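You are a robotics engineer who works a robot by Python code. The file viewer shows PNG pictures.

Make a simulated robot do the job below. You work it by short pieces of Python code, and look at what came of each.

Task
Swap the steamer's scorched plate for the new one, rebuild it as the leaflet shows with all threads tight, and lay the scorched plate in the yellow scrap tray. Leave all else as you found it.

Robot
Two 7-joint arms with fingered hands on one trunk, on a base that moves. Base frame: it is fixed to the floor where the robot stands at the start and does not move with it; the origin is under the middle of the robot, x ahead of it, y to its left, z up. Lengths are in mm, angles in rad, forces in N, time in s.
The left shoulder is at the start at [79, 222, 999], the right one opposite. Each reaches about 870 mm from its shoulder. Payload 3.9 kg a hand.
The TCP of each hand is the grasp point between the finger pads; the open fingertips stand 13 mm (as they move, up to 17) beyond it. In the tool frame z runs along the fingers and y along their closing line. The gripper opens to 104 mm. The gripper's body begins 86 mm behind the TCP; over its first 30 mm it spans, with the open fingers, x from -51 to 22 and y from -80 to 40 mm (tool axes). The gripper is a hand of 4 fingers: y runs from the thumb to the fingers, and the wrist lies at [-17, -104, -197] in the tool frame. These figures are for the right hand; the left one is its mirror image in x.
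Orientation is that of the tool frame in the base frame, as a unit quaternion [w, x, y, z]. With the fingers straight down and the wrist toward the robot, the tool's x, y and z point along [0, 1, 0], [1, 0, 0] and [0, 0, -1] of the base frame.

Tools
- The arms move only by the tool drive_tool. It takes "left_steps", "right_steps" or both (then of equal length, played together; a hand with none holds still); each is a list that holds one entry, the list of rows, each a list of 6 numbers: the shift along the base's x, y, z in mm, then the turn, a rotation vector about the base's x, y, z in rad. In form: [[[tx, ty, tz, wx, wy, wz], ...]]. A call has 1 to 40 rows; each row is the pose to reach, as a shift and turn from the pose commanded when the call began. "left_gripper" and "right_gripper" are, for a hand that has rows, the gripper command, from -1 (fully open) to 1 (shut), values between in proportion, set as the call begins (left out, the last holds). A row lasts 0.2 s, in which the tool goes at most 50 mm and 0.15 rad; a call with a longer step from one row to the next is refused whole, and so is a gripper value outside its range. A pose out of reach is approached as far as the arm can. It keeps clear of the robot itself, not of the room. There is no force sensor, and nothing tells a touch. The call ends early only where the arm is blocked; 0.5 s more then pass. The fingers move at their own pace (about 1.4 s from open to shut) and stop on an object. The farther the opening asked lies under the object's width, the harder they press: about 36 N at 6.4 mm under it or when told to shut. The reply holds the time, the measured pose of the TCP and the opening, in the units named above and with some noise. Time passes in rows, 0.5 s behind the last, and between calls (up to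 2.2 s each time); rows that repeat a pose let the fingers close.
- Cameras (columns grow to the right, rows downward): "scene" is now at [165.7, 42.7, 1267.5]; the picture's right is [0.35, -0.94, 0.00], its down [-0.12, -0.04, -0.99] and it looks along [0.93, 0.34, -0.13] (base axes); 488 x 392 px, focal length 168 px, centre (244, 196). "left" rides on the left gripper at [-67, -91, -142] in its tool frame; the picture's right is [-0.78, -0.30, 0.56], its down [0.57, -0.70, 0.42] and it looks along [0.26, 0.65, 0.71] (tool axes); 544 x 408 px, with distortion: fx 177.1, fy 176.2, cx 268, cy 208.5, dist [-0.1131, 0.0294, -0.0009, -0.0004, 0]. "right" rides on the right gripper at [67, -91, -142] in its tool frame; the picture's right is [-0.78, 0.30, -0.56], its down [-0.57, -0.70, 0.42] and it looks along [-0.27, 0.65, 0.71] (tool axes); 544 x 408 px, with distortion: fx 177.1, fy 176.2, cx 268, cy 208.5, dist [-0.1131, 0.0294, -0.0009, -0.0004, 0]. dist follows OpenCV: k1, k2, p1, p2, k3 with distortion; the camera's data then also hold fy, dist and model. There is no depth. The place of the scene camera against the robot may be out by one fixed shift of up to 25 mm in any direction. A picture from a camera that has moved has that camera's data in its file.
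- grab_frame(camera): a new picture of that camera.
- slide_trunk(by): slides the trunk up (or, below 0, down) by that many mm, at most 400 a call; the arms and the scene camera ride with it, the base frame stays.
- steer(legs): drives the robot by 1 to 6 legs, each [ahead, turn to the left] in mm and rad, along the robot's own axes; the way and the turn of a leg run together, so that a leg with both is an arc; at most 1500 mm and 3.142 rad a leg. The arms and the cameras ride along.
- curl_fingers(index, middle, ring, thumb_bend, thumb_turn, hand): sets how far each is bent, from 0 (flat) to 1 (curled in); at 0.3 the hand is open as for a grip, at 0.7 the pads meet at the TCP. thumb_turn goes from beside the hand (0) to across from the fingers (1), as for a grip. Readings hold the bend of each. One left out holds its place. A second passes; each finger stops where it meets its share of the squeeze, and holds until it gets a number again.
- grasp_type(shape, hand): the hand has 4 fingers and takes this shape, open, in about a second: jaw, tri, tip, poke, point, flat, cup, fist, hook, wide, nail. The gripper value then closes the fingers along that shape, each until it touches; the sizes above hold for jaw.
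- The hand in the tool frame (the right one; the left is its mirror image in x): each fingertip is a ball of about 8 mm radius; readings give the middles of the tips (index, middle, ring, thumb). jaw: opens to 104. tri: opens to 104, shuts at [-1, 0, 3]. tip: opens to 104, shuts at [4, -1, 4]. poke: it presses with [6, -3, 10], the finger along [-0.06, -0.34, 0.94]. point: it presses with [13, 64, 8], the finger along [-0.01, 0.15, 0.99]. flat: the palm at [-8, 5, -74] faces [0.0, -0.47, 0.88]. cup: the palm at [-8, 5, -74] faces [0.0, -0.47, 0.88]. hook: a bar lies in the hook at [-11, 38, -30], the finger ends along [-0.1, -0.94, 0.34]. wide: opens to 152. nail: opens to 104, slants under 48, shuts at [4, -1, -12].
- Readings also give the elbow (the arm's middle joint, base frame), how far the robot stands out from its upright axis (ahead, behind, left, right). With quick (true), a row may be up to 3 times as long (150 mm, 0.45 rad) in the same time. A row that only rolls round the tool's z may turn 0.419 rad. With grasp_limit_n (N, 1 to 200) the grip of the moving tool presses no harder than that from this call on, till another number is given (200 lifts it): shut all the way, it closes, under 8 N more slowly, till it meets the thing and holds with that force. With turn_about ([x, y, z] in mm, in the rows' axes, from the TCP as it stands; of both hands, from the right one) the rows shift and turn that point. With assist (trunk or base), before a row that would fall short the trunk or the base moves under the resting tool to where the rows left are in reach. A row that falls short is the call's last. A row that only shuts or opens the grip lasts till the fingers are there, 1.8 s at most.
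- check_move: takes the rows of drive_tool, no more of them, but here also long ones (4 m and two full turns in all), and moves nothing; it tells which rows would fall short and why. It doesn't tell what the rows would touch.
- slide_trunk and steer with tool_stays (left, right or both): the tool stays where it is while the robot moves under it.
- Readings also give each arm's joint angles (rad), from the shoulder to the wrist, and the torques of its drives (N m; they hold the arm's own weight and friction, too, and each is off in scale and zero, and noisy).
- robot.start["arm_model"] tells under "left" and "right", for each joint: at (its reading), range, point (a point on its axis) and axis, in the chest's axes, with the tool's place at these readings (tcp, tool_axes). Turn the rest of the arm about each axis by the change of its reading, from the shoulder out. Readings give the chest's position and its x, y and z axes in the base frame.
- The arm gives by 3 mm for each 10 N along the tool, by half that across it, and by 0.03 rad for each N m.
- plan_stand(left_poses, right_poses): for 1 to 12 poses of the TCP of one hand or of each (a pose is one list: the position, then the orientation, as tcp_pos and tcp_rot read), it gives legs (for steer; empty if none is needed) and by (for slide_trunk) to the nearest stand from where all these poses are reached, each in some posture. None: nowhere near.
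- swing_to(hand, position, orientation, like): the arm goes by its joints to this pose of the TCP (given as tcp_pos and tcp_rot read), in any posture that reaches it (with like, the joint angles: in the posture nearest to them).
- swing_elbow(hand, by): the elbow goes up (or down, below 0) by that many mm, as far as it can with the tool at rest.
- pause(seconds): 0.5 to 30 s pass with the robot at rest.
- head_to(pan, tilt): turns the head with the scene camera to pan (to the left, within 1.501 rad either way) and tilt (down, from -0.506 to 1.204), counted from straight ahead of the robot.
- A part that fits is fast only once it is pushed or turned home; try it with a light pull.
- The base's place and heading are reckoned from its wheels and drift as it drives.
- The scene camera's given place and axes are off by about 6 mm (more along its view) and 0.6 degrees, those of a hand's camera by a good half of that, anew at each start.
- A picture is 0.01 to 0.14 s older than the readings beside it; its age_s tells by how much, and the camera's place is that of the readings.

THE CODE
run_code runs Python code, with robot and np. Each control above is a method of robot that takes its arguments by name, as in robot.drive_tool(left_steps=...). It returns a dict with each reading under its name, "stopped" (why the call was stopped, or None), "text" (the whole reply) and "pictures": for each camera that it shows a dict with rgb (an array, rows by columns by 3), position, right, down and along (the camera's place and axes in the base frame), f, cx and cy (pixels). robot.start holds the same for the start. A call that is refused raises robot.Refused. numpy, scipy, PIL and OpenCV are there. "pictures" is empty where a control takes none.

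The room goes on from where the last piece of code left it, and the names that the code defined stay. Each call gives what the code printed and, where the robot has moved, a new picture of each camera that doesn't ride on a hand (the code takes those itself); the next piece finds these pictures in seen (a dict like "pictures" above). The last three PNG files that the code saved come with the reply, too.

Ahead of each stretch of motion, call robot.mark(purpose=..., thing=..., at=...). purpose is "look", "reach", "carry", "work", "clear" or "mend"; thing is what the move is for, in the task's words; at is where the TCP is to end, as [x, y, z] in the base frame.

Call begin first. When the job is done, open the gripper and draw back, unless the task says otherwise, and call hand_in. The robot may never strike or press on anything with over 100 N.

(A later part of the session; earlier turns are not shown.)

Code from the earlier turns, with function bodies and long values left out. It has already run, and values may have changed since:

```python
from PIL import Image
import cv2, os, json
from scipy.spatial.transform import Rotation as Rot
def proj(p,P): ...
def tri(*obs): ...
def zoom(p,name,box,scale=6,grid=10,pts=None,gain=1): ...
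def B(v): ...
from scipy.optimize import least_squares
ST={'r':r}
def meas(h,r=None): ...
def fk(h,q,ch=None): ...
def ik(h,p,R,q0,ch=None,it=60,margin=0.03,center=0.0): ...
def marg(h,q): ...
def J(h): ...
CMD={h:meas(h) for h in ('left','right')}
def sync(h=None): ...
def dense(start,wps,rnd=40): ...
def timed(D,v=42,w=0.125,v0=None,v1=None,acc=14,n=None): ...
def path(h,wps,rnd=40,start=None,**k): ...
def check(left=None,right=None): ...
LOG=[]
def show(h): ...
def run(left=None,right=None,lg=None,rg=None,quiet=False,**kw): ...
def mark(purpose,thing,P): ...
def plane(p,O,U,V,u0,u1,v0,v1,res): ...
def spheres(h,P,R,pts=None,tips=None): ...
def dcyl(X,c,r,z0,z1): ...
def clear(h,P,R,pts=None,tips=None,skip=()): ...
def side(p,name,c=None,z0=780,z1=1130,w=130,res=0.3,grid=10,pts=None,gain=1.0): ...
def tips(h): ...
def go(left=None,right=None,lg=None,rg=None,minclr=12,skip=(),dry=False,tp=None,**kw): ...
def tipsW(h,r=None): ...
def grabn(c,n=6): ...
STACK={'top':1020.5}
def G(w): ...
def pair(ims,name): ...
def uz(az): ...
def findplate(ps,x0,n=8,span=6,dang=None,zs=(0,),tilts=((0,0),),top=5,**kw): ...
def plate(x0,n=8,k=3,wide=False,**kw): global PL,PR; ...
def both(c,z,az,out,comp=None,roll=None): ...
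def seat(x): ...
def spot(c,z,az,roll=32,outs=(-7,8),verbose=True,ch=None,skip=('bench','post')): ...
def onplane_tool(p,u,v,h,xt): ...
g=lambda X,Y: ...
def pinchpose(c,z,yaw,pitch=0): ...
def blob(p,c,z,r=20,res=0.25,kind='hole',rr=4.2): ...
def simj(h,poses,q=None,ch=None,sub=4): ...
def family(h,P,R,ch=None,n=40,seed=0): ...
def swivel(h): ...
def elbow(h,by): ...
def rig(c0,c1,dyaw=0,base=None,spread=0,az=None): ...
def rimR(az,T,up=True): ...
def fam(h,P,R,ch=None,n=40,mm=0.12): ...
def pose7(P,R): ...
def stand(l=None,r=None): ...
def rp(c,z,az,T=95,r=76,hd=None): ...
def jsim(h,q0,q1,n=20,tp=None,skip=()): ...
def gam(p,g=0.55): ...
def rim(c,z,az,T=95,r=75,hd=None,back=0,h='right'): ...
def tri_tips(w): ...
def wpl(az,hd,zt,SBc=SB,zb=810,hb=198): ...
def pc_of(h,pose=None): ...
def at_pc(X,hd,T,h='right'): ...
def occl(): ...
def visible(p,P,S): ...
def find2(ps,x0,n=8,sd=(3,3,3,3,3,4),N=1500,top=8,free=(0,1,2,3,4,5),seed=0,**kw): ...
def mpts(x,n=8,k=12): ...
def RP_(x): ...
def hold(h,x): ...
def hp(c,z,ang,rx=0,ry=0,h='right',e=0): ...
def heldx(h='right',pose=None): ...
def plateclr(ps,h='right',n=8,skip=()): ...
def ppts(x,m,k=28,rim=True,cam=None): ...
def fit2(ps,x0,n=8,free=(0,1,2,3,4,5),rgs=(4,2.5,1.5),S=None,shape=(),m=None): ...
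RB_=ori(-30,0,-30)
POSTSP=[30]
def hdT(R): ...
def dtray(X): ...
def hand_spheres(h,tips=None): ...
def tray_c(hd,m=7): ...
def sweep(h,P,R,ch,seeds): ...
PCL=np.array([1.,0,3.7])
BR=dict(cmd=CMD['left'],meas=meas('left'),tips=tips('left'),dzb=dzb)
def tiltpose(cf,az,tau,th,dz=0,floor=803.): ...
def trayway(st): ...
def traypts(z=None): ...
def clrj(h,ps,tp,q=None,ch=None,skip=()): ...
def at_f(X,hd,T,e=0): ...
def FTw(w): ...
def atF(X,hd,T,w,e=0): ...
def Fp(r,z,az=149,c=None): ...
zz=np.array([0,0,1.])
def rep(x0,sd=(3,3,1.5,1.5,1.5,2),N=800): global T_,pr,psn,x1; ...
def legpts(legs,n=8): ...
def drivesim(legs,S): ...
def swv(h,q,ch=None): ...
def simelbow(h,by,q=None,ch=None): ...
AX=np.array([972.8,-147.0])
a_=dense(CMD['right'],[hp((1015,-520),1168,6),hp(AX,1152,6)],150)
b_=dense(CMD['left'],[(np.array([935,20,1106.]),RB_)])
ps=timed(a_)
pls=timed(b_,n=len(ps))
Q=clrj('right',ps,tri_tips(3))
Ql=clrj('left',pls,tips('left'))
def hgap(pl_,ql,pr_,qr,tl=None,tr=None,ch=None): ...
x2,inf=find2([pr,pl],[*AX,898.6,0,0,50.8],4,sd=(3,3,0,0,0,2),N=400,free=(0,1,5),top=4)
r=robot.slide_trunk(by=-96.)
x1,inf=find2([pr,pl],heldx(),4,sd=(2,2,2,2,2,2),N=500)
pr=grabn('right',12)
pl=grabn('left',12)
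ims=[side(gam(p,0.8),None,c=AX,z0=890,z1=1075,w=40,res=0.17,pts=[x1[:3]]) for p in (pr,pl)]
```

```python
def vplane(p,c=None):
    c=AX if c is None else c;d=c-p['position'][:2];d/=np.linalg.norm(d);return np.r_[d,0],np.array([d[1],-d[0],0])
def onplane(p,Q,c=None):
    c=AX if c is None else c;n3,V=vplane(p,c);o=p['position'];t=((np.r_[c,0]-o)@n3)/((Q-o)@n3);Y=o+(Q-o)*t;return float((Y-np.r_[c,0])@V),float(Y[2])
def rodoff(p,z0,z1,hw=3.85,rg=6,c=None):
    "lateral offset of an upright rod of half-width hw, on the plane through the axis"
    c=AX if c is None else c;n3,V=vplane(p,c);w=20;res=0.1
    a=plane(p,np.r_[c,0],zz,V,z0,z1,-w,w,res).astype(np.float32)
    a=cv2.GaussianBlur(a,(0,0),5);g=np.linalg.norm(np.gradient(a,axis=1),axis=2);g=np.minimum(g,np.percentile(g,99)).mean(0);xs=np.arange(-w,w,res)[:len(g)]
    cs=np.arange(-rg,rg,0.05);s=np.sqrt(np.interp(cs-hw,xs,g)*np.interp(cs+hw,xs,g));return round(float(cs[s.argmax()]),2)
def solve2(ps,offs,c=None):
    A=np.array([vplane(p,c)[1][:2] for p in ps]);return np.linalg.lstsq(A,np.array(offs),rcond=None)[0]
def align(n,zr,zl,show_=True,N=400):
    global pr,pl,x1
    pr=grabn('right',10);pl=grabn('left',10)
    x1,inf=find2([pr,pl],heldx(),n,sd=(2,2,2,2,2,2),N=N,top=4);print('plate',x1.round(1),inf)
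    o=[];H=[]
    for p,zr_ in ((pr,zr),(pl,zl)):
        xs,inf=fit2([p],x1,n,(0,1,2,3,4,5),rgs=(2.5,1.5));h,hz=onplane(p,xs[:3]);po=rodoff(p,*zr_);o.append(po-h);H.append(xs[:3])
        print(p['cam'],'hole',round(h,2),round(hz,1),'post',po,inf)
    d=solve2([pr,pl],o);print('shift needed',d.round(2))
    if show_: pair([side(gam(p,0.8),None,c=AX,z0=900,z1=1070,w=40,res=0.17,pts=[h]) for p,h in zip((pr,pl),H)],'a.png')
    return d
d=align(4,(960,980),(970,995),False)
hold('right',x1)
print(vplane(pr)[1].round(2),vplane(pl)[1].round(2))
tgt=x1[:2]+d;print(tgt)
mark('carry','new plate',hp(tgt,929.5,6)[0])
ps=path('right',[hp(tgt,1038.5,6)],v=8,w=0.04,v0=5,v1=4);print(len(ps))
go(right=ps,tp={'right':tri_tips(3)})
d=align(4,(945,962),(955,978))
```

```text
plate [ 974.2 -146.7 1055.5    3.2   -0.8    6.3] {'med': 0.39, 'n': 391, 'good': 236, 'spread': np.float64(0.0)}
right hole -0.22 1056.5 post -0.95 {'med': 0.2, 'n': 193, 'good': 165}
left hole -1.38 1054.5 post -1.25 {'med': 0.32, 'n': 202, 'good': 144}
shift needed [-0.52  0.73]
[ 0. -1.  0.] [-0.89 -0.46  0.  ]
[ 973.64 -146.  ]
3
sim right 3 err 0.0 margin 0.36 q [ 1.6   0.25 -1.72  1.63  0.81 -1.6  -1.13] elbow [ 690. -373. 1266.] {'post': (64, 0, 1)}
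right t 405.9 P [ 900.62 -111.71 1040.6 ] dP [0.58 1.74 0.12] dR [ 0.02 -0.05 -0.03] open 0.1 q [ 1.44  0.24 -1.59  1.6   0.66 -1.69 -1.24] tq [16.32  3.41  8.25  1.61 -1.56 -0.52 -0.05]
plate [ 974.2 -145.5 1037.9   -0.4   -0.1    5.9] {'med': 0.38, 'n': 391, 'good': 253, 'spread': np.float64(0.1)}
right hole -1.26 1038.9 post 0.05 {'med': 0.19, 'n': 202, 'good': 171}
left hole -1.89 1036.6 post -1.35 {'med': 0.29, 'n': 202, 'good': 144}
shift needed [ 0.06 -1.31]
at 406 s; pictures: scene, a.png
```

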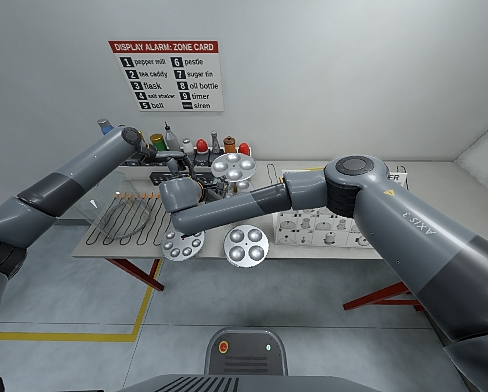

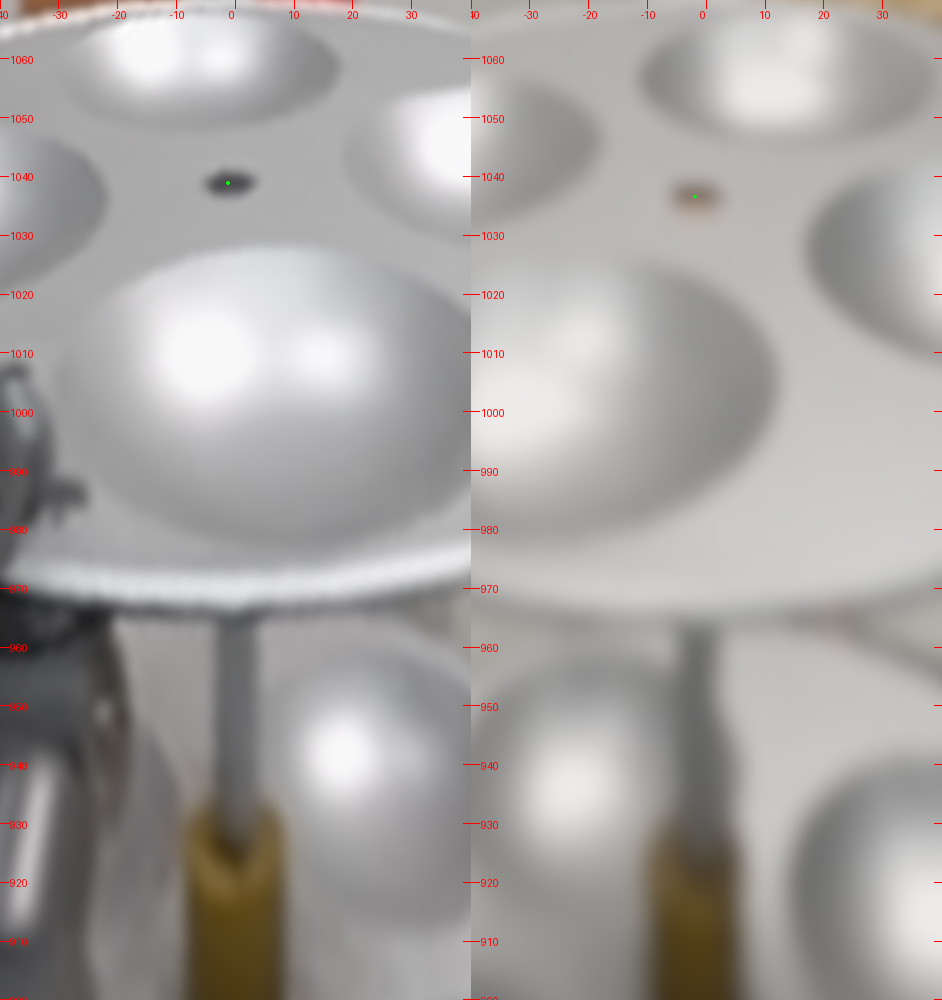

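```python
P,R=CMD['right'];dd=np.array([0,-1.3,0])
run(right=[(P+dd-1*zz,R),(P+dd-4*zz,R),(P+dd-8*zz,R),(P+dd-12*zz,R)])
d=align(4,(936,950),(936,946))
print(heldx().round(1))
```

```text
right t 407.1 P [ 900.96 -112.64 1028.  ] dP [ 0.93  2.11 -0.48] dR [ 0.1  -0.02 -0.1 ] open 0.1 q [ 1.43  0.23 -1.61  1.58  0.65 -1.67 -1.22] tq [15.65  2.68  7.87  1.33 -1.67 -0.48 -0.08]
plate [ 974.5 -146.9 1025.8   -1.    -0.3    5.9] {'med': 0.4, 'n': 389, 'good': 237, 'spread': np.float64(0.1)}
right hole 0.33 1026.9 post 0.25 {'med': 0.2, 'n': 199, 'good': 173}
left hole -1.43 1025.0 post -0.65 {'med': 0.35, 'n': 208, 'good': 136}
shift needed [-0.93  0.11]
[ 974.5 -145.3 1026.     0.1   -0.     5.9]
at 407 s; pictures: scene, a.png
```

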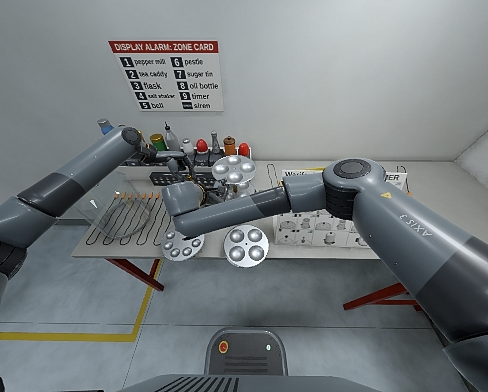

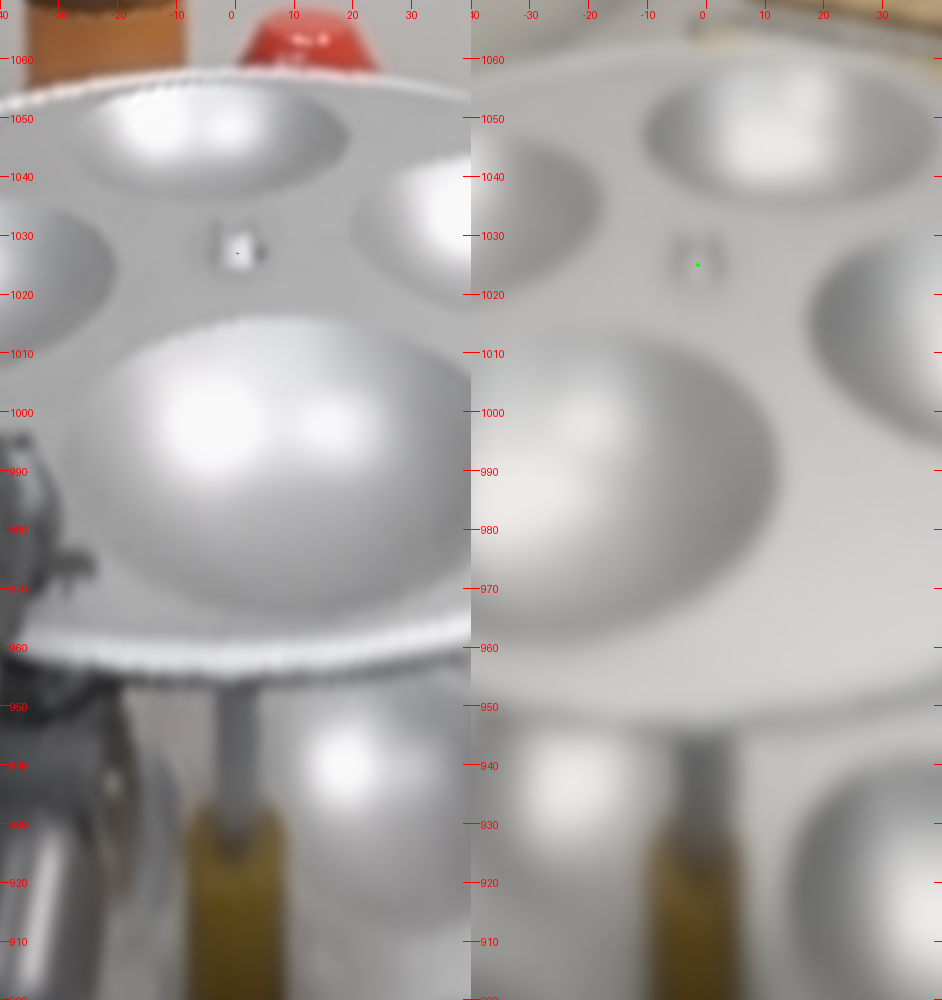

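```python
hold('right',x1)
P,R=CMD['right'];zc=x1[2]
ps=path('right',[(P+np.array([-0.6,0,930.8-zc]),R)],v=16,v0=6,v1=3,acc=5);print(len(ps))
STACK['top']=900
Q=clrj('right',ps,tri_tips(3));print(check(right=ps)[:30])
run(right=ps)
pr=grabn('right',10);pl=grabn('left',10)
x1,inf=find2([pr,pl],heldx(),4,sd=(2,2,2,2,2,2),N=400,top=4);print('plate',x1.round(1),inf,heldx().round(1))
zoom(gam(pl),'a.png',(240,130,420,290),6,20,pts=mpts(x1,4))
zoom(gam(pr),'b.png',(150,170,330,330),6,20,pts=mpts(x1,4))
```

```text
8
least-motion 0.0 [ 1.32  0.13 -1.76  1.4   0.56 -1.54 -1.15] {'pot': (48, 14, 7), 'stack': (10, 7, 7), 'post': (59, 0, 6), 'pileB': (50, 5, 7)}
every row is in reach
right fi
right t 409.1 P [ 898.77 -114.06  933.5 ] dP [-0.66  0.7  -0.  ] dR [-0.05 -0.1  -0.09] open 0.3 q [ 1.31  0.12 -1.76  1.4   0.55 -1.54 -1.15] tq [15.02  0.63  7.07  1.81 -1.32 -0.53 -0.05]
plate [ 972.8 -145.5  933.    -1.1   -0.4    6.5] {'med': 0.41, 'n': 386, 'good': 227, 'spread': np.float64(0.2)} [ 972.3 -148.3  931.5   -1.1   -0.3    5.9]
at 409 s; pictures: scene, a.png, b.png
```

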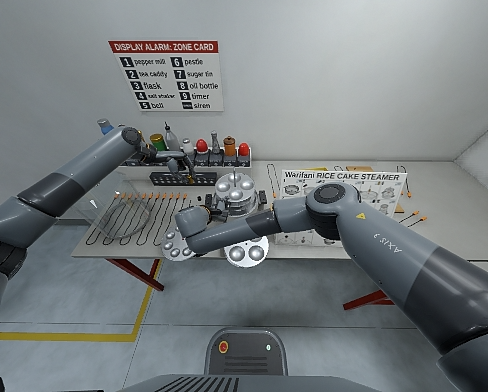

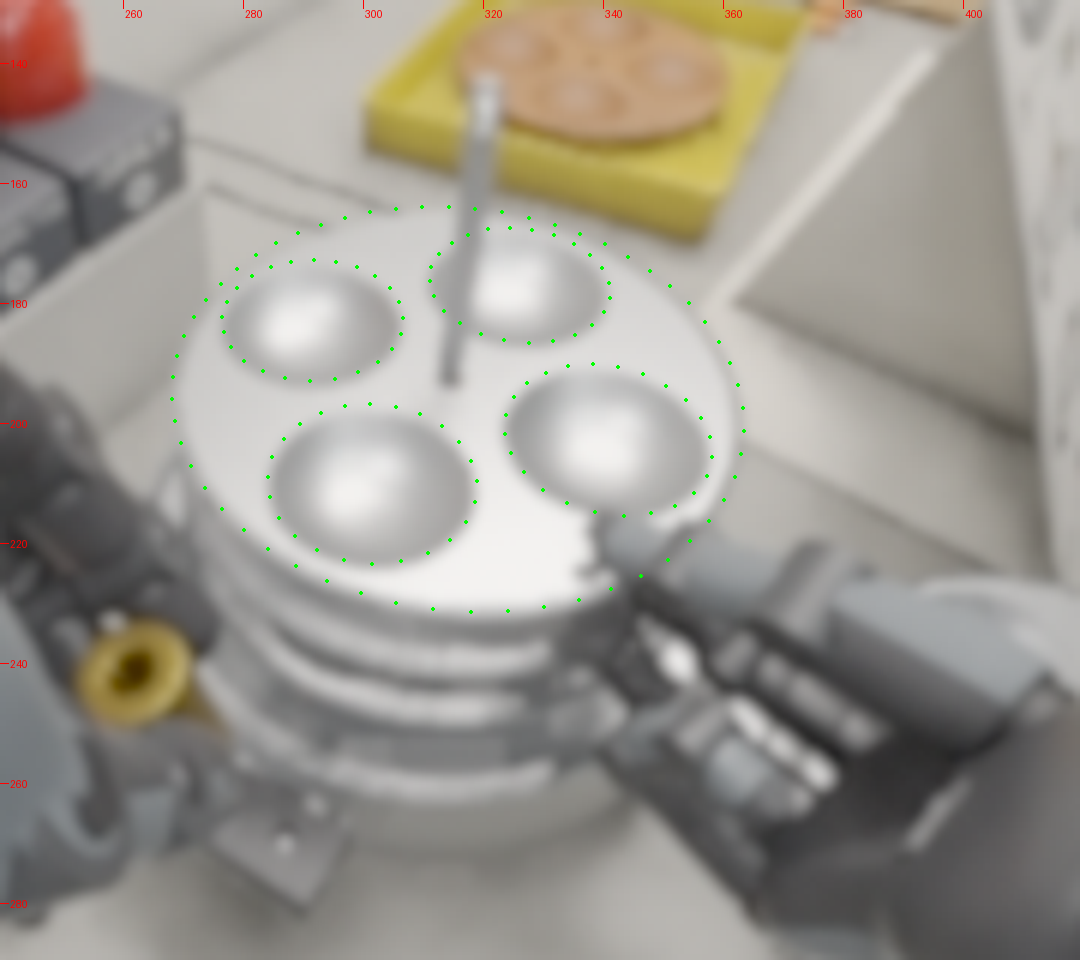

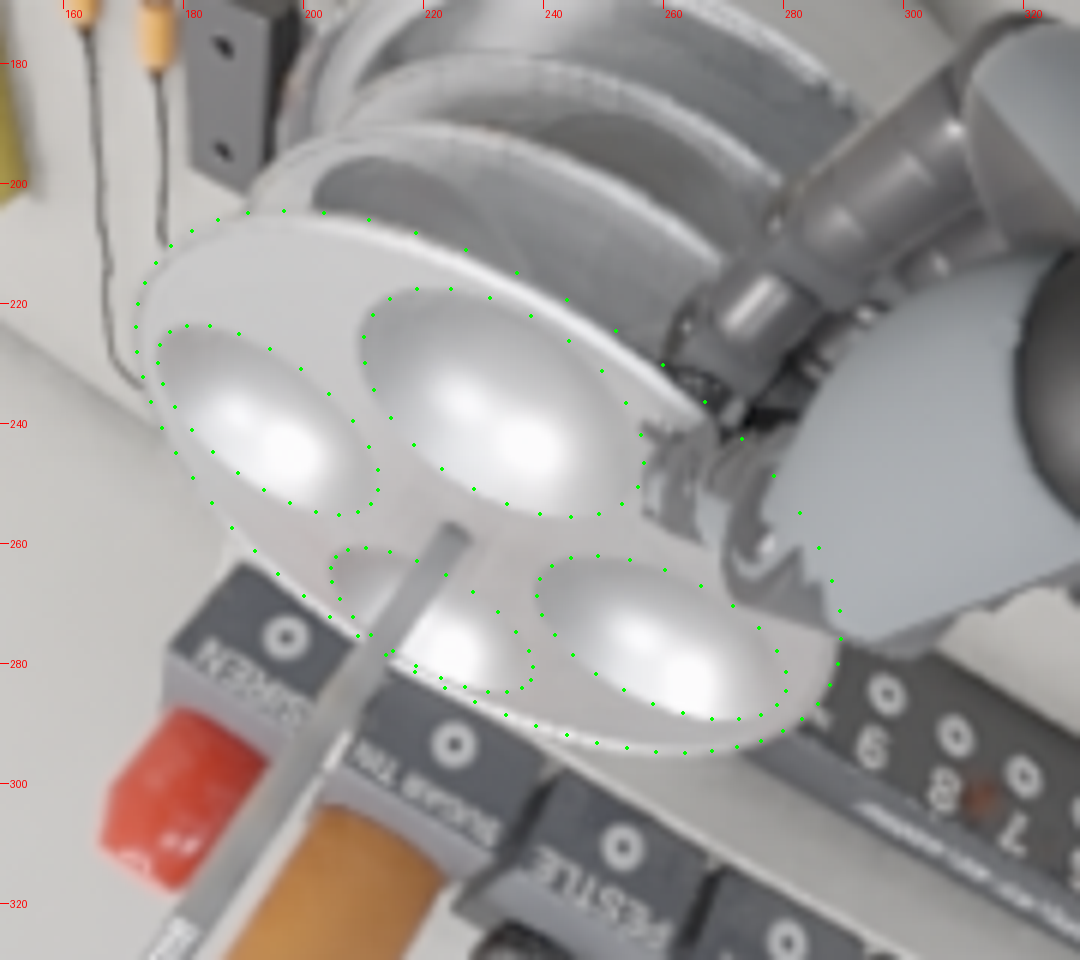

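```python
X=pc_of('right');hd,T=hdT(CMD['right'][1]);print(X.round(1),hd,T)
run(right=[(CMD['right'][0]-1.5*zz,CMD['right'][1]),(CMD['right'][0]-2.5*zz,CMD['right'][1])])
X=pc_of('right');u=uz(hd)
mark('clear','new plate',at_pc(X+55*u+8*zz,172,82)[0])
run(right=[at_pc(X+0.5*zz,hd,T-1),at_pc(X+0.5*zz,hd,T-2)],rg=G(12))
print(ST['r']['right_fingertips'])
ps=path('right',[at_pc(X+20*u+0.5*zz,hd,83),at_pc(X+55*u+10*zz,172,84)],rnd=8,v=16,v0=6,v1=8)
STACK['top']=899
go(right=ps,tp={'right':tri_tips(12)},skip=('stack',))
STACK['top']=930;POSTSP[0]=0
pr=grabn('right',10);pl=grabn('left',10);psn=grabn('scene',10)
x1,inf=find2([pr,pl],[*AX,929.5,0,0,6],4,sd=(2,2,2,2,2,2),N=400,top=4);print('plate',x1.round(1),inf)
S_=pc_of('left',meas('left'));print(S_,BR,PCL)
zoom(gam(pl),'a.png',(220,130,400,290),6,20,pts=mpts(x1,4))
zoom(gam(pr),'b.png',(0,0,544,408),2,50,pts=np.r_[mpts(x1,4),[S_]])
zoom(gam(psn),'c.png',(150,130,270,230),9,10,pts=[S_])
```

```text
[ 903.3 -114.5  933.6] 167.34916584416897 85.65244060048414
right t 409.7 P [ 901.13 -113.71  930.8 ] dP [ 1.7   1.05 -0.2 ] dR [ 0.04 -0.04  0.19] open 0.3 q [ 1.31  0.12 -1.76  1.39  0.55 -1.54 -1.15] tq [15.19  0.94  7.01  1.63 -1.48 -0.56 -0.04]
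right t 410.6 P [ 899.05 -112.97  930.8 ] dP [-0.38  1.72 -0.68] dR [-0.15 -0.14 -0.2 ] open 6.6 q [ 1.28  0.18 -1.72  1.46  0.5  -1.47 -1.06] tq [15.33  0.9   7.23  2.07 -1.26 -0.44 -0.03]
[[8.5, 11.6, 4.2], [-11.8, 10.2, 4.3], [-30.3, -4.3, -64.6], [1.1, -7.7, 2.6]]
sim right 4 err 0.0 margin 0.45 q [ 1.28  0.22 -1.74  1.66  0.45 -1.56 -1.02] elbow [ 675. -394. 1171.] {'pot': (53, 2, 0), 'pileB': (50, 5, 0)}
right t 412.1 P [ 845.09 -102.53  939.5 ] dP [-0.7   0.43 -1.46] dR [-0.11 -0.18 -0.18] open 12.1 q [ 1.29  0.21 -1.75  1.66  0.46 -1.55 -1.  ] tq [13.68  0.74  7.82  2.52 -1.23 -0.44 -0.04]
plate [ 973.4 -145.   929.4    0.4   -1.     6.5] {'med': 0.43, 'n': 411, 'good': 233, 'spread': np.float64(0.0)}
[ 931.44   19.77 1006.2 ] {'cmd': (array([ 972.59, -147.45,  949.9 ]), array([[ 0.43,  0.87, -0.25],
       [ 0.75, -0.5 , -0.43],
       [-0.5 ,  0.  , -0.87]])), 'meas': (array([ 973.49, -148.32,  947.9 ]), array([[ 0.43,  0.87, -0.25],
       [ 0.75, -0.5 , -0.43],
       [-0.5 , -0.  , -0.87]])), 'tips': array([[  8.2,   9.1,   4. ],
       [-10.9,  10.2,   3.8],
       [-30.2,  -6.8, -62.4],
       [  0.7, -17.6,   3.9]]), 'dzb': np.float64(15.695706005997408)} [1.  0.  3.7]
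at 412 s; pictures: scene, a.png, b.png, c.png
```

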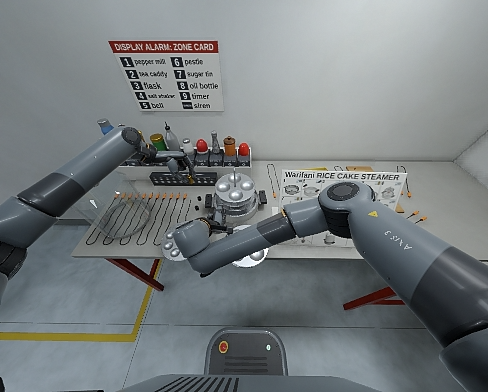

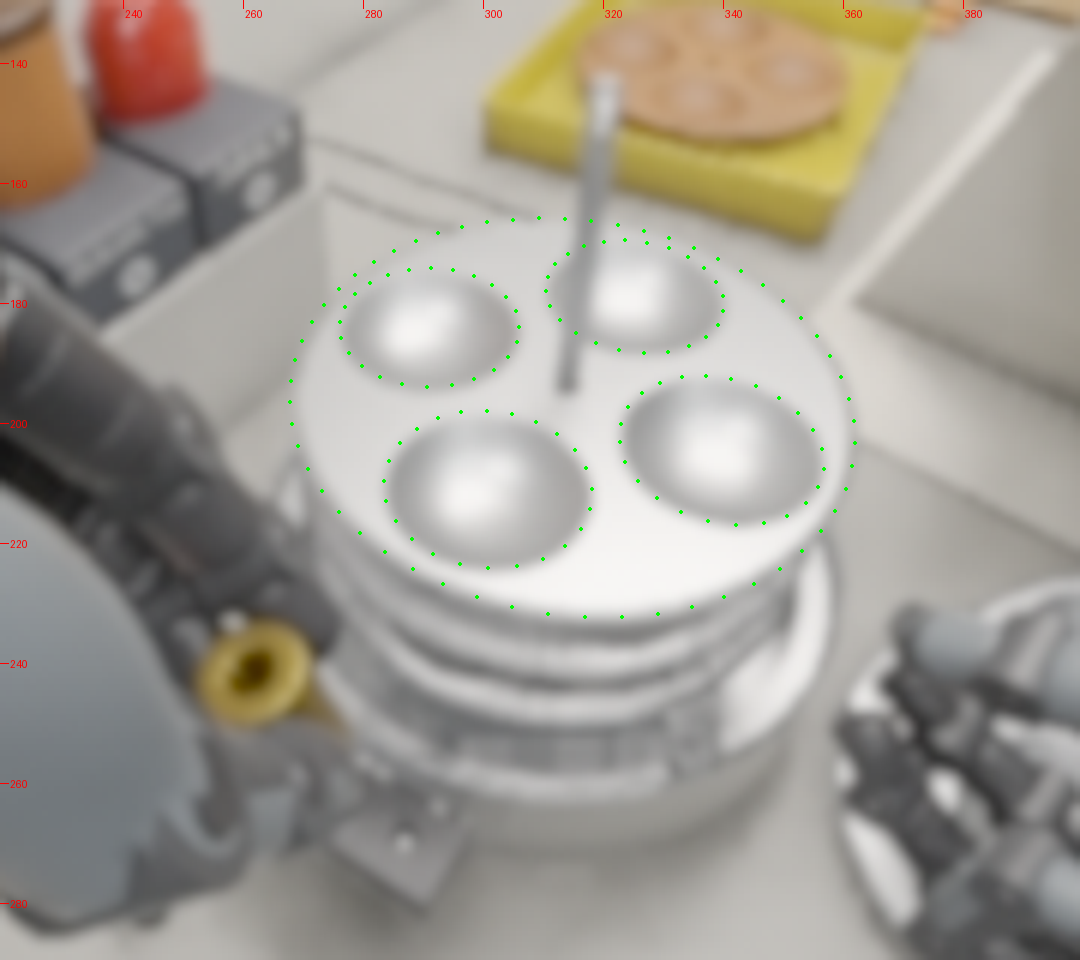

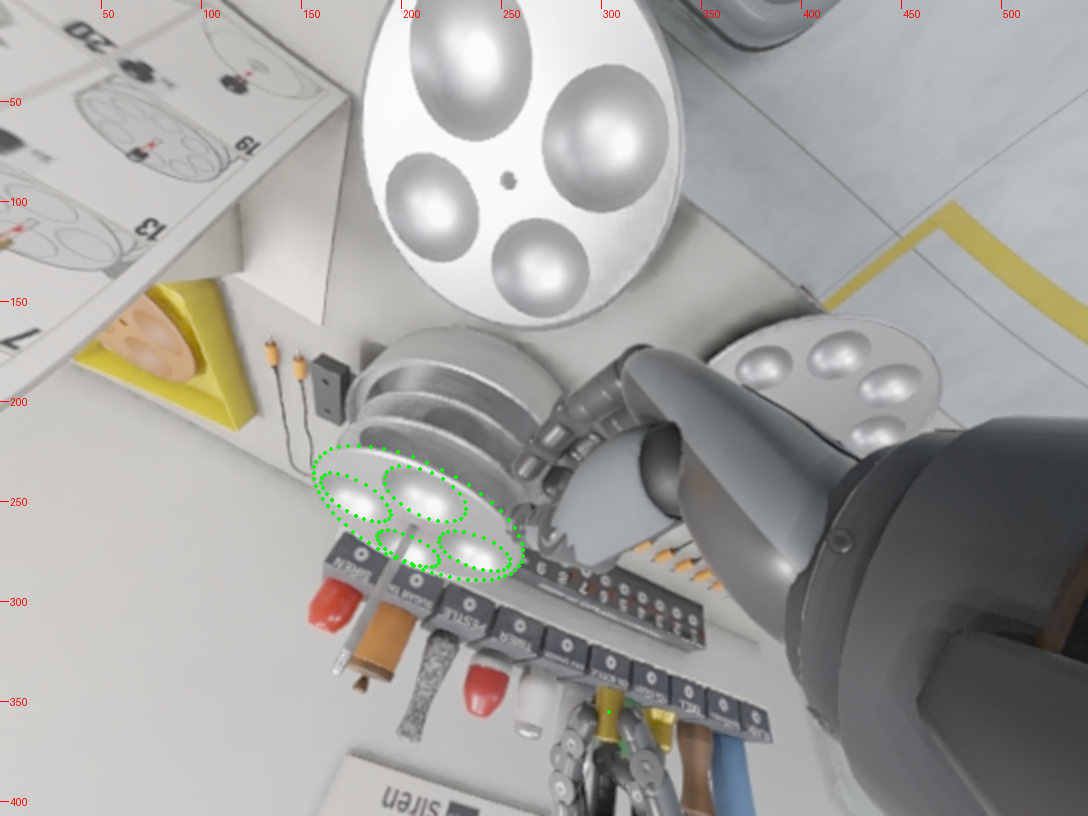

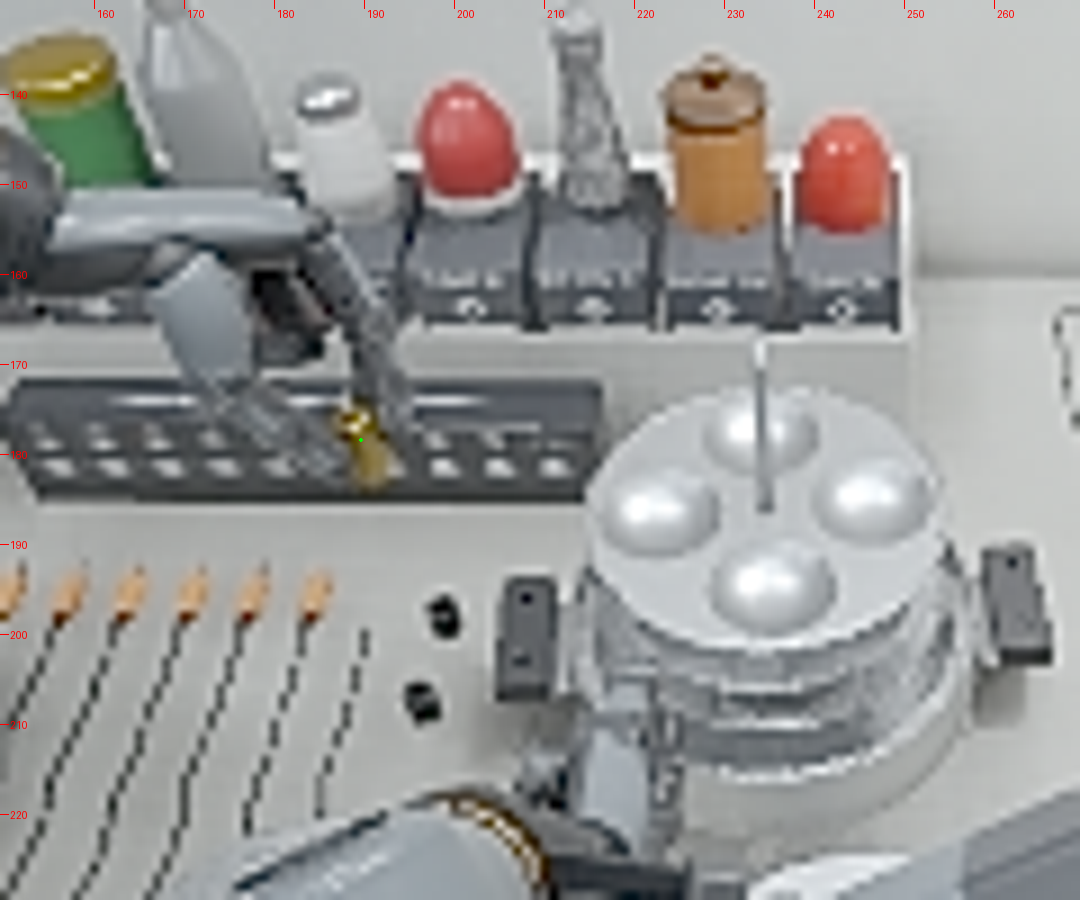

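```python
print(ST['r']['clock'],ST['r']['left_fingertips'],tipsW('left').round(1))
ims=[side(gam(p,0.8),None,c=S_[:2],z0=975,z1=1040,w=30,res=0.13,pts=[S_]) for p in (pr,psn)]
pair(ims,'a.png')
zoom(gam(pl,0.7),'b.png',(235,215,295,275),16,5,pts=np.r_[tipsW('left'),[S_]])
print(pr['position'].round(),pl['position'].round(),psn['position'].round())
```

```text
412.1 [[-8.2, 9.7, 4.7], [10.6, 8.3, 4.5], [29.9, -3.8, -64.6], [-0.5, -16.6, 2.2]] [[ 936.1    7.4 1009.9]
 [ 943.    22.3 1000.7]
 [ 958.    72.8 1050.8]
 [ 917.2   27.3 1008.3]]
[ 700. -154. 1045.] [ 860.   74. 1165.] [ 469. -195. 1437.]
at 412 s; pictures: a.png, b.png
```

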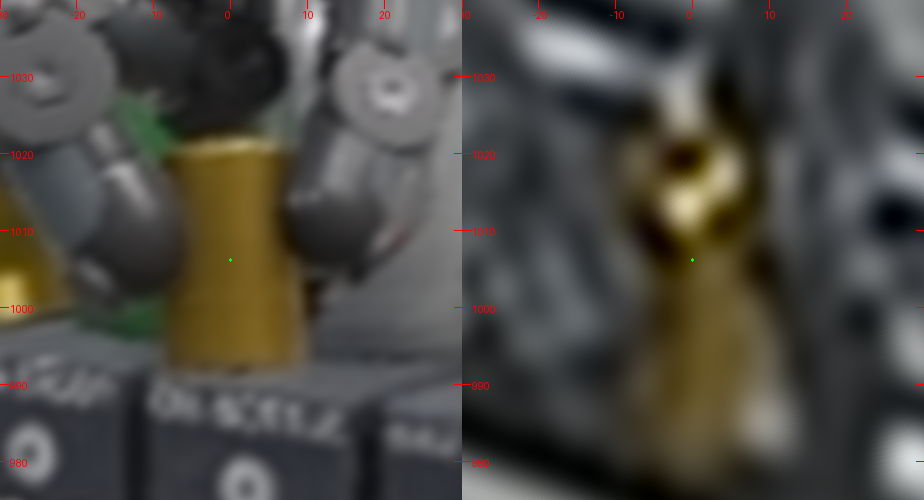

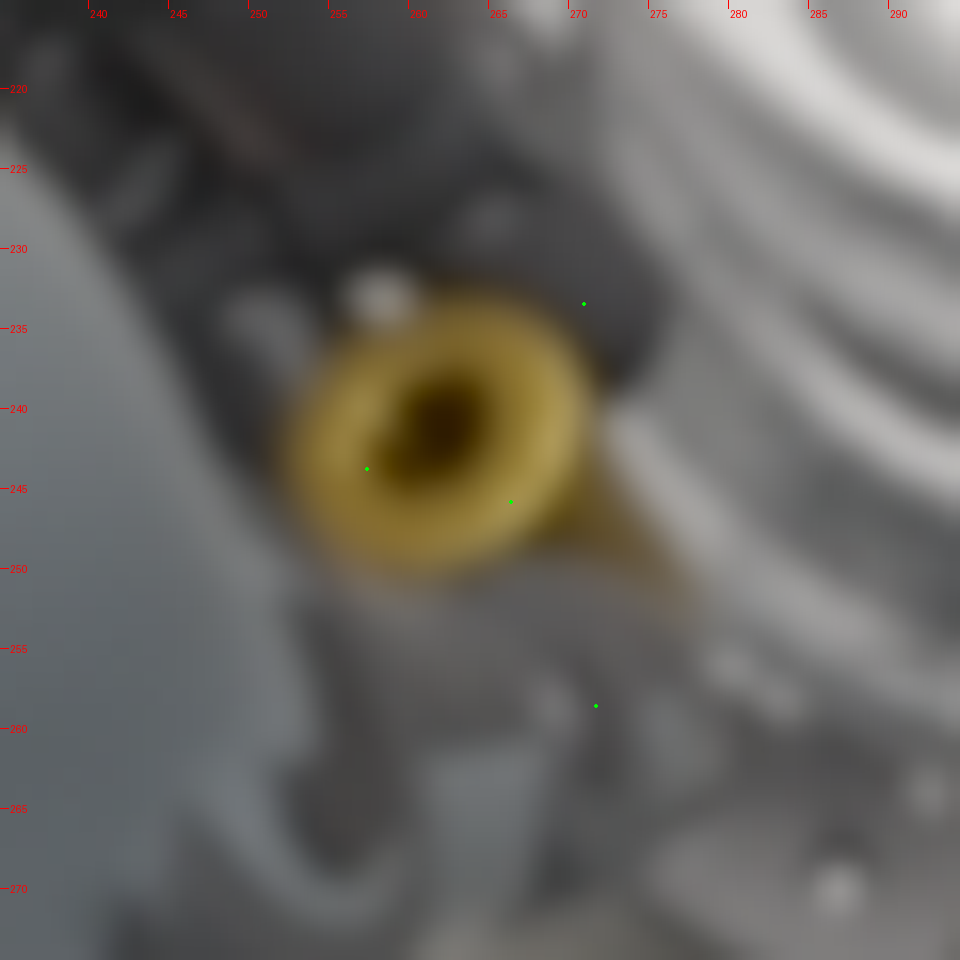

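```python
def axv(x): v=np.array([np.tan(np.radians(x[3])),np.tan(np.radians(x[4])),1.]);return v/np.linalg.norm(v)
def cylpts(x,cam,Rr,L,k=36,inner=None):
    "outline points and outward directions of a cylinder: x = centre, lean toward a, lean toward l"
    c=np.array(x[:3]);w=axv(x);v=cam-c;e1=v-w*(v@w);e1/=np.linalg.norm(e1);e2=np.cross(w,e1);up=1 if v@w>0 else -1
    t=np.linspace(0,2*np.pi,k,endpoint=False);U=np.cos(t)[:,None]*e1+np.sin(t)[:,None]*e2;Tn=-np.sin(t)[:,None]*e1+np.cos(t)[:,None]*e2
    far=np.cos(t)<0.05;near=np.cos(t)>0.05
    P=[c+up*w*L/2+Rr*U[far],c-up*w*L/2+Rr*U[near]];T=[Tn[far],Tn[near]];kind=[np.zeros(far.sum()),np.ones(near.sum())]
    s=np.linspace(-.45,.45,14)[:,None]*L*w
    for sg in (1,-1): P.append(c+s+sg*Rr*e2);T.append(np.tile(w,(14,1)));kind.append(np.full(14,2))
    P.append(c+up*w*L/2+Rr*U[near]);T.append(Tn[near]);kind.append(np.full(near.sum(),3))
    return np.concatenate(P),np.concatenate(T),np.concatenate(kind)
def yel(p): a=np.asarray(p['rgb'],np.float32);return ((a[...,0]+a[...,1])/2-a[...,2])
def cylfit(ps,x0,Rr,L,chan=yel,rgs=(2.5,1.5,1.2),thr=4,free=(0,1,2,3,4),masks=None,sig=0.5):
    x=np.array(x0,float);free=list(free);gs=[cv2.GaussianBlur(chan(p),(0,0),sig) for p in ps]
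    for rg in rgs:
        E=[]
        for j,(p,g) in enumerate(zip(ps,gs)):
            P,T,kd=cylpts(x,p['position'],Rr,L);uv=proj(p,P);t=proj(p,P+.3*T)-uv;t/=np.linalg.norm(t,axis=1)[:,None];nn=np.c_[-t[:,1],t[:,0]]
            c2=proj(p,[x[:3]])[0];nn*=np.sign(((uv-c2)*nn).sum(1))[:,None]
            s=np.arange(-rg,rg+.01,.2);Q=(uv[:,None]+s[None,:,None]*nn[:,None]).astype(np.float32);v=cv2.remap(g,Q[...,0],Q[...,1],cv2.INTER_CUBIC)
            d=-np.gradient(v,axis=1)*5;i=d.argmax(1);k=np.arange(len(i));ok=(d[k,i]>thr)&(i>0)&(i<len(s)-1)&(kd<3)
            if masks and masks[j] is not None: ok&=masks[j](uv,P,kd)
            E.append((uv+s[i][:,None]*nn,nn,ok))
        def f(y):
            xx=x.copy();xx[free]=y
            return np.concatenate([(((proj(p,cylpts(xx,p['position'],Rr,L)[0])-e)*nn).sum(1))[ok] for p,(e,nn,ok) in zip(ps,E)])
        o=least_squares(f,x[free],loss='cauchy',f_scale=0.4);x[free]=o.x
    return x,dict(med=round(float(np.median(np.abs(o.fun))),2),n=[int(e[2].sum()) for e in E],good=int((np.abs(o.fun)<.5).sum()))
def cylshow(ps,x,Rr,L,name,half=24):
    ims=[]
    for p in ps:
        u_,v_=proj(p,[x[:3]])[0];sc=np.linalg.norm(x[:3]-p['position'])/p['f'];h=int(half/sc*1.2)
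        zoom(gam(p,.7),'t.png',(int(u_)-h,int(v_)-h,int(u_)+h,int(v_)+h),500/(2*h),0,pts=cylpts(x,p['position'],Rr,L)[0]);ims.append(Image.open('t.png').copy())
    pair(ims,name)
n3,V=vplane(pr,S_[:2]);ut=proj(pr,[np.r_[S_[:2],1020.5]-0.3*V])[0]
print(tri((pl,261.7,241.7),(pr,*ut)))
top_=tri((pl,261.7,241.7),(pr,*ut))[0]
res=[]
for lean in (0,8,16,24):
    x0=np.r_[0,0,0,lean*n3[0],lean*n3[1]];x0[:3]=top_-14*axv(x0)
    x_,inf=cylfit([pl,pr],x0,8.5,28.5);print(lean,x_.round(1),inf);res.append((inf['good'],x_))
xs=max(res,key=lambda t:t[0])[1]
cylshow([pl,pr,psn],xs,8.5,28.5,'a.png')
```

```text
(array([ 933.1,   22.8, 1019.5]), [1.4, 1.4])
0 [ 932.4   22.  1007.    -4.1    7.9] {'med': 0.41, 'n': [38, 48], 'good': 53}
8 [ 930.7   21.5 1006.7    4.8   10.5] {'med': 0.29, 'n': [40, 47], 'good': 65}
16 [ 931.4   20.9 1006.5    3.6   12. ] {'med': 0.34, 'n': [42, 50], 'good': 65}
24 [ 931.3   20.8 1006.6    3.7   11.9] {'med': 0.42, 'n': [43, 46], 'good': 50}
at 412 s; pictures: t.png, a.png
```

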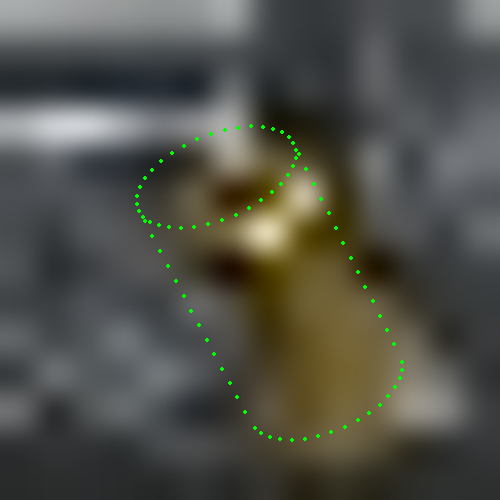

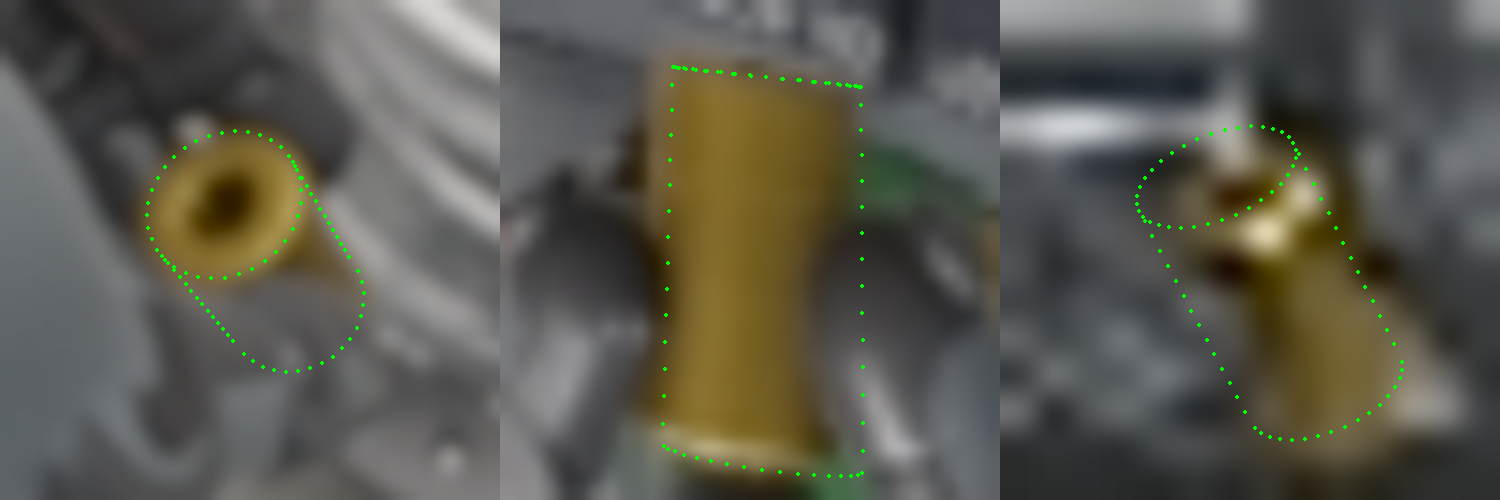

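```python
def cylfit2(p0,p1,x0,Rr,L,it=4,**k):
    "p0 fixes the place; p1 may be shifted across its view"
    x=np.array(x0,float);q=dict(p1)
    for i in range(it):
        d=x[:3]-q['position'];d/=np.linalg.norm(d)
        y,_=cylfit([q],x,Rr,L,free=(0,1,2),**k);s=y[:3]-x[:3];s-=d*(s@d)
        d0=x[:3]-p0['position'];d0/=np.linalg.norm(d0);nrm=np.cross(d0,d);nrm/=np.linalg.norm(nrm)
        q['position']=q['position']-nrm*(s@nrm)
        x,inf=cylfit([p0,q],x,Rr,L,**k)
    return x,inf,q
out=[]
for lean in (6,10,14,18):
  for Rr,L in ((8.5,28.5),(8.8,29)):
    x0=np.r_[0,0,0,lean*n3[0],lean*n3[1]];x0[:3]=top_+[0,0,0]-14*axv(x0)
    x_,inf,q=cylfit2(pl,pr,x0,Rr,L);print(lean,Rr,x_.round(1),inf,(q['position']-pr['position']).round(1));out.append((inf['good'],x_,q,Rr,L))
_,xs,q,Rr,L=max(out,key=lambda t:t[0])
cylshow([pl,q,psn],xs,Rr,L,'a.png')
```

```text
6 8.5 [ 931.5   22.4 1005.9    2.3    2.9] {'med': 0.36, 'n': [35, 53], 'good': 56} [-1.6  1.8 -1.3]
6 8.8 [ 930.    21.7 1005.3    7.6    8.3] {'med': 0.3, 'n': [39, 46], 'good': 56} [-1.7  2.  -1.4]
10 8.5 [ 930.3   21.5 1005.8    8.6    9.5] {'med': 0.3, 'n': [41, 55], 'good': 69} [-1.4  1.6 -1.1]
10 8.8 [ 930.3   21.9 1005.1    6.7    7.7] {'med': 0.28, 'n': [38, 51], 'good': 63} [-1.8  2.1 -1.5]
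14 8.5 [ 930.5   21.5 1005.8    8.     9.7] {'med': 0.31, 'n': [37, 53], 'good': 64} [-1.2  1.3 -1. ]
14 8.8 [ 930.3   21.8 1005.3    6.9    7.7] {'med': 0.38, 'n': [37, 56], 'good': 62} [-1.5  1.8 -1.3]
18 8.5 [ 930.4   21.6 1005.7    7.8    9.5] {'med': 0.31, 'n': [39, 54], 'good': 63} [-1.4  1.6 -1.1]
18 8.8 [ 930.3   21.9 1005.2    7.6    8.4] {'med': 0.31, 'n': [38, 52], 'good': 57} [-1.7  2.  -1.4]
at 412 s; pictures: t.png, a.png
```

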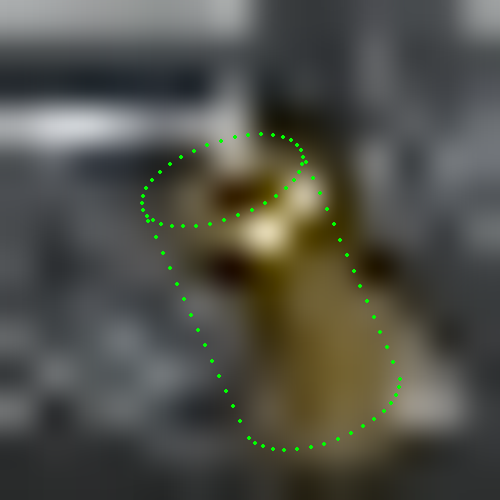

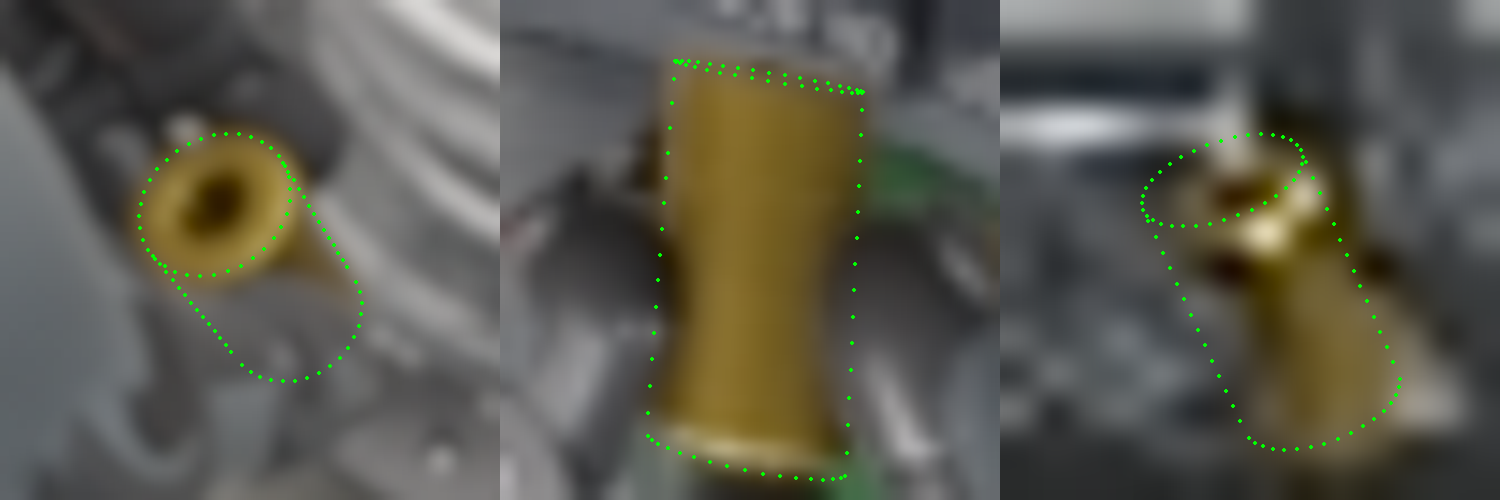

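```python
xs=np.array([930.6,21.7,1005.6,6.5,8.5])
Pl,Rl=meas('left');SPC=dict(p=Rl.T@(xs[:3]-Pl),w=Rl.T@axv(xs));print(SPC)
def upright(R):
    w=R@SPC['w'];v=np.cross(w,zz);a=np.arcsin(np.linalg.norm(v));return Rot.from_rotvec(v/np.linalg.norm(v)*a).as_matrix()@R
def sp_pose(c,z,R,e=0): return np.r_[c[:2],z]-R@SPC['p']-e,R
RU=upright(RB_);print(RU.round(2))
def postclr(h,pose,tp,c=None,z0=930,z1=1034):
    c=AX if c is None else c;S=spheres(h,*pose,None,tp);d=dcyl(S[:,:3],c,4,z0,z1)-S[:,3];i=np.argsort(d)[:8];return [(int(k),round(float(d[k]),1)) for k in i]
for nm,R in (('RU',RU),('RB',RB_)):
    for z in (990,965,945): print(nm,z,postclr('left',sp_pose(AX,z,R),tips('left')))
AXL=np.array([973.6,-146.2])
ps=path('left',[sp_pose((955,-60),1062,RU),sp_pose(AXL,1062,RU),sp_pose(AXL,1054,RU)],rnd=15,v=32)
Q=clrj('left',ps,tips('left'));print(len(ps),hgap(ps[-1],Q[-1],CMD['right'],J('right')),check(left=ps)[:40])
pz=sp_pose(AXL,945,RB_);q_,e_,_=ik('left',*pz,Q[-1]);print(hgap(pz,q_,CMD['right'],J('right')),clear('left',*pz,None,tips('left')))
```

```text
{'p': array([ 2.39, -2.19,  3.59]), 'w': array([-0.33,  0.02, -0.94])}
[[ 0.48  0.86 -0.15]
 [ 0.81 -0.5  -0.3 ]
 [-0.33  0.02 -0.94]]
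RU 990 [(6, 1.9), (18, 3.6), (0, 4.7), (19, 6.6), (1, 8.5), (7, 11.0), (20, 12.6), (2, 13.8)]
RU 965 [(6, 1.9), (18, 3.6), (0, 4.7), (19, 6.6), (1, 8.5), (7, 11.0), (20, 12.6), (2, 13.8)]
RU 945 [(6, 1.9), (18, 3.6), (0, 4.7), (19, 6.6), (1, 8.5), (27, 10.4), (7, 11.0), (28, 11.1)]
RB 990 [(6, 1.4), (18, 3.5), (0, 4.4), (19, 7.0), (1, 8.4), (7, 12.4), (20, 14.5), (2, 15.2)]
RB 965 [(6, 1.4), (18, 3.5), (0, 4.4), (19, 7.0), (1, 8.4), (7, 12.4), (20, 14.5), (2, 15.2)]
RB 945 [(6, 1.4), (18, 3.5), (0, 4.4), (19, 7.0), (1, 8.4), (7, 12.4), (20, 14.5), (2, 15.2)]
least-motion 0.1 [ 1.02  0.79 -0.82  1.57  1.33 -1.03  0.4 ] {'post': (13, 6, 7)}
8 (117, 41, 31) every row is in reach
left fingertips at
(80, 41, 31) {'bench': (133, 6), 'side': (758, 0), 'wall': (274, 17), 'leaflet': (181, 0), 'leafback': (218, 0), 'shelf': (104, 17), 'pot': (79, 6), 'dome': (208, 31), 'stack': (3, 6), 'post': (2, 6), 'pileA': (212, 19), 'sp': (188, 13), 'pileB': (160, 18), 'sp3': (233, 18), 'tray': (287, 0), 'orange': (1027, 0)}
at 412 s; pictures: scene
```

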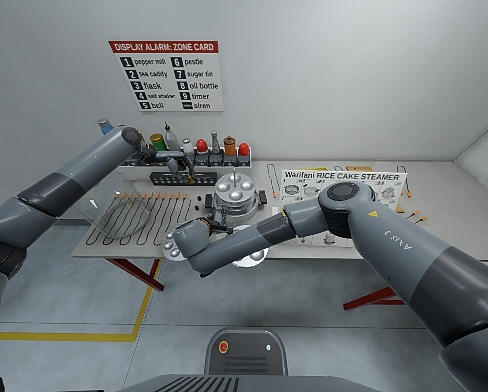

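```python
mark('carry','brass spacer',sp_pose(AXL,944,RB_)[0])
run(left=ps)
def spnow(): 
    P,R=meas('left');w=R@SPC['w'];return np.r_[P+R@SPC['p'],np.degrees(np.arctan2(w[:2],w[2]))]
def splook(Rr,L,z0=990,z1=1080):
    global pr,pl,psn
    pr=grabn('right',10);pl=grabn('left',10);psn=grabn('scene',10);x=spnow();print('by hand',x.round(1))
    pair([side(gam(pr,0.8),None,c=AX,z0=z0,z1=z1,w=30,res=0.11,pts=[x[:3]+axv(x)*L/2,x[:3]-axv(x)*L/2]),side(gam(pl,0.7),None,c=AX,z0=z1-170,z1=z1,w=35,res=0.2,pts=[x[:3]+axv(x)*L/2,x[:3]-axv(x)*L/2]),side(gam(psn,0.8),None,c=AX,z0=z1-130,z1=z1,w=30,res=0.16,pts=[x[:3]+axv(x)*L/2,x[:3]-axv(x)*L/2])],'a.png')
    return x
x=splook(8.5,28.5)
zoom(gam(pl,0.7),'b.png',(235,215,315,305),11,5,pts=np.r_[cylpts(x,pl['position'],8.5,28.5)[0],[[*AXL,z] for z in (930,960,990,1020,1032)]])
```

```text
left t 414.1 P [ 973.9  -148.62 1057.2 ] dP [-0.98 -0.46 -1.03] dR [ 0.17  0.04 -0.22] open 9.6 q [ 1.    0.78 -0.8   1.58  1.31 -1.04  0.4 ] tq [18.76  5.57 11.28  4.58 -1.1   0.6   0.05]
by hand [ 972.6 -146.6 1053.     0.    -0.2]
at 414 s; pictures: scene, a.png, b.png
```

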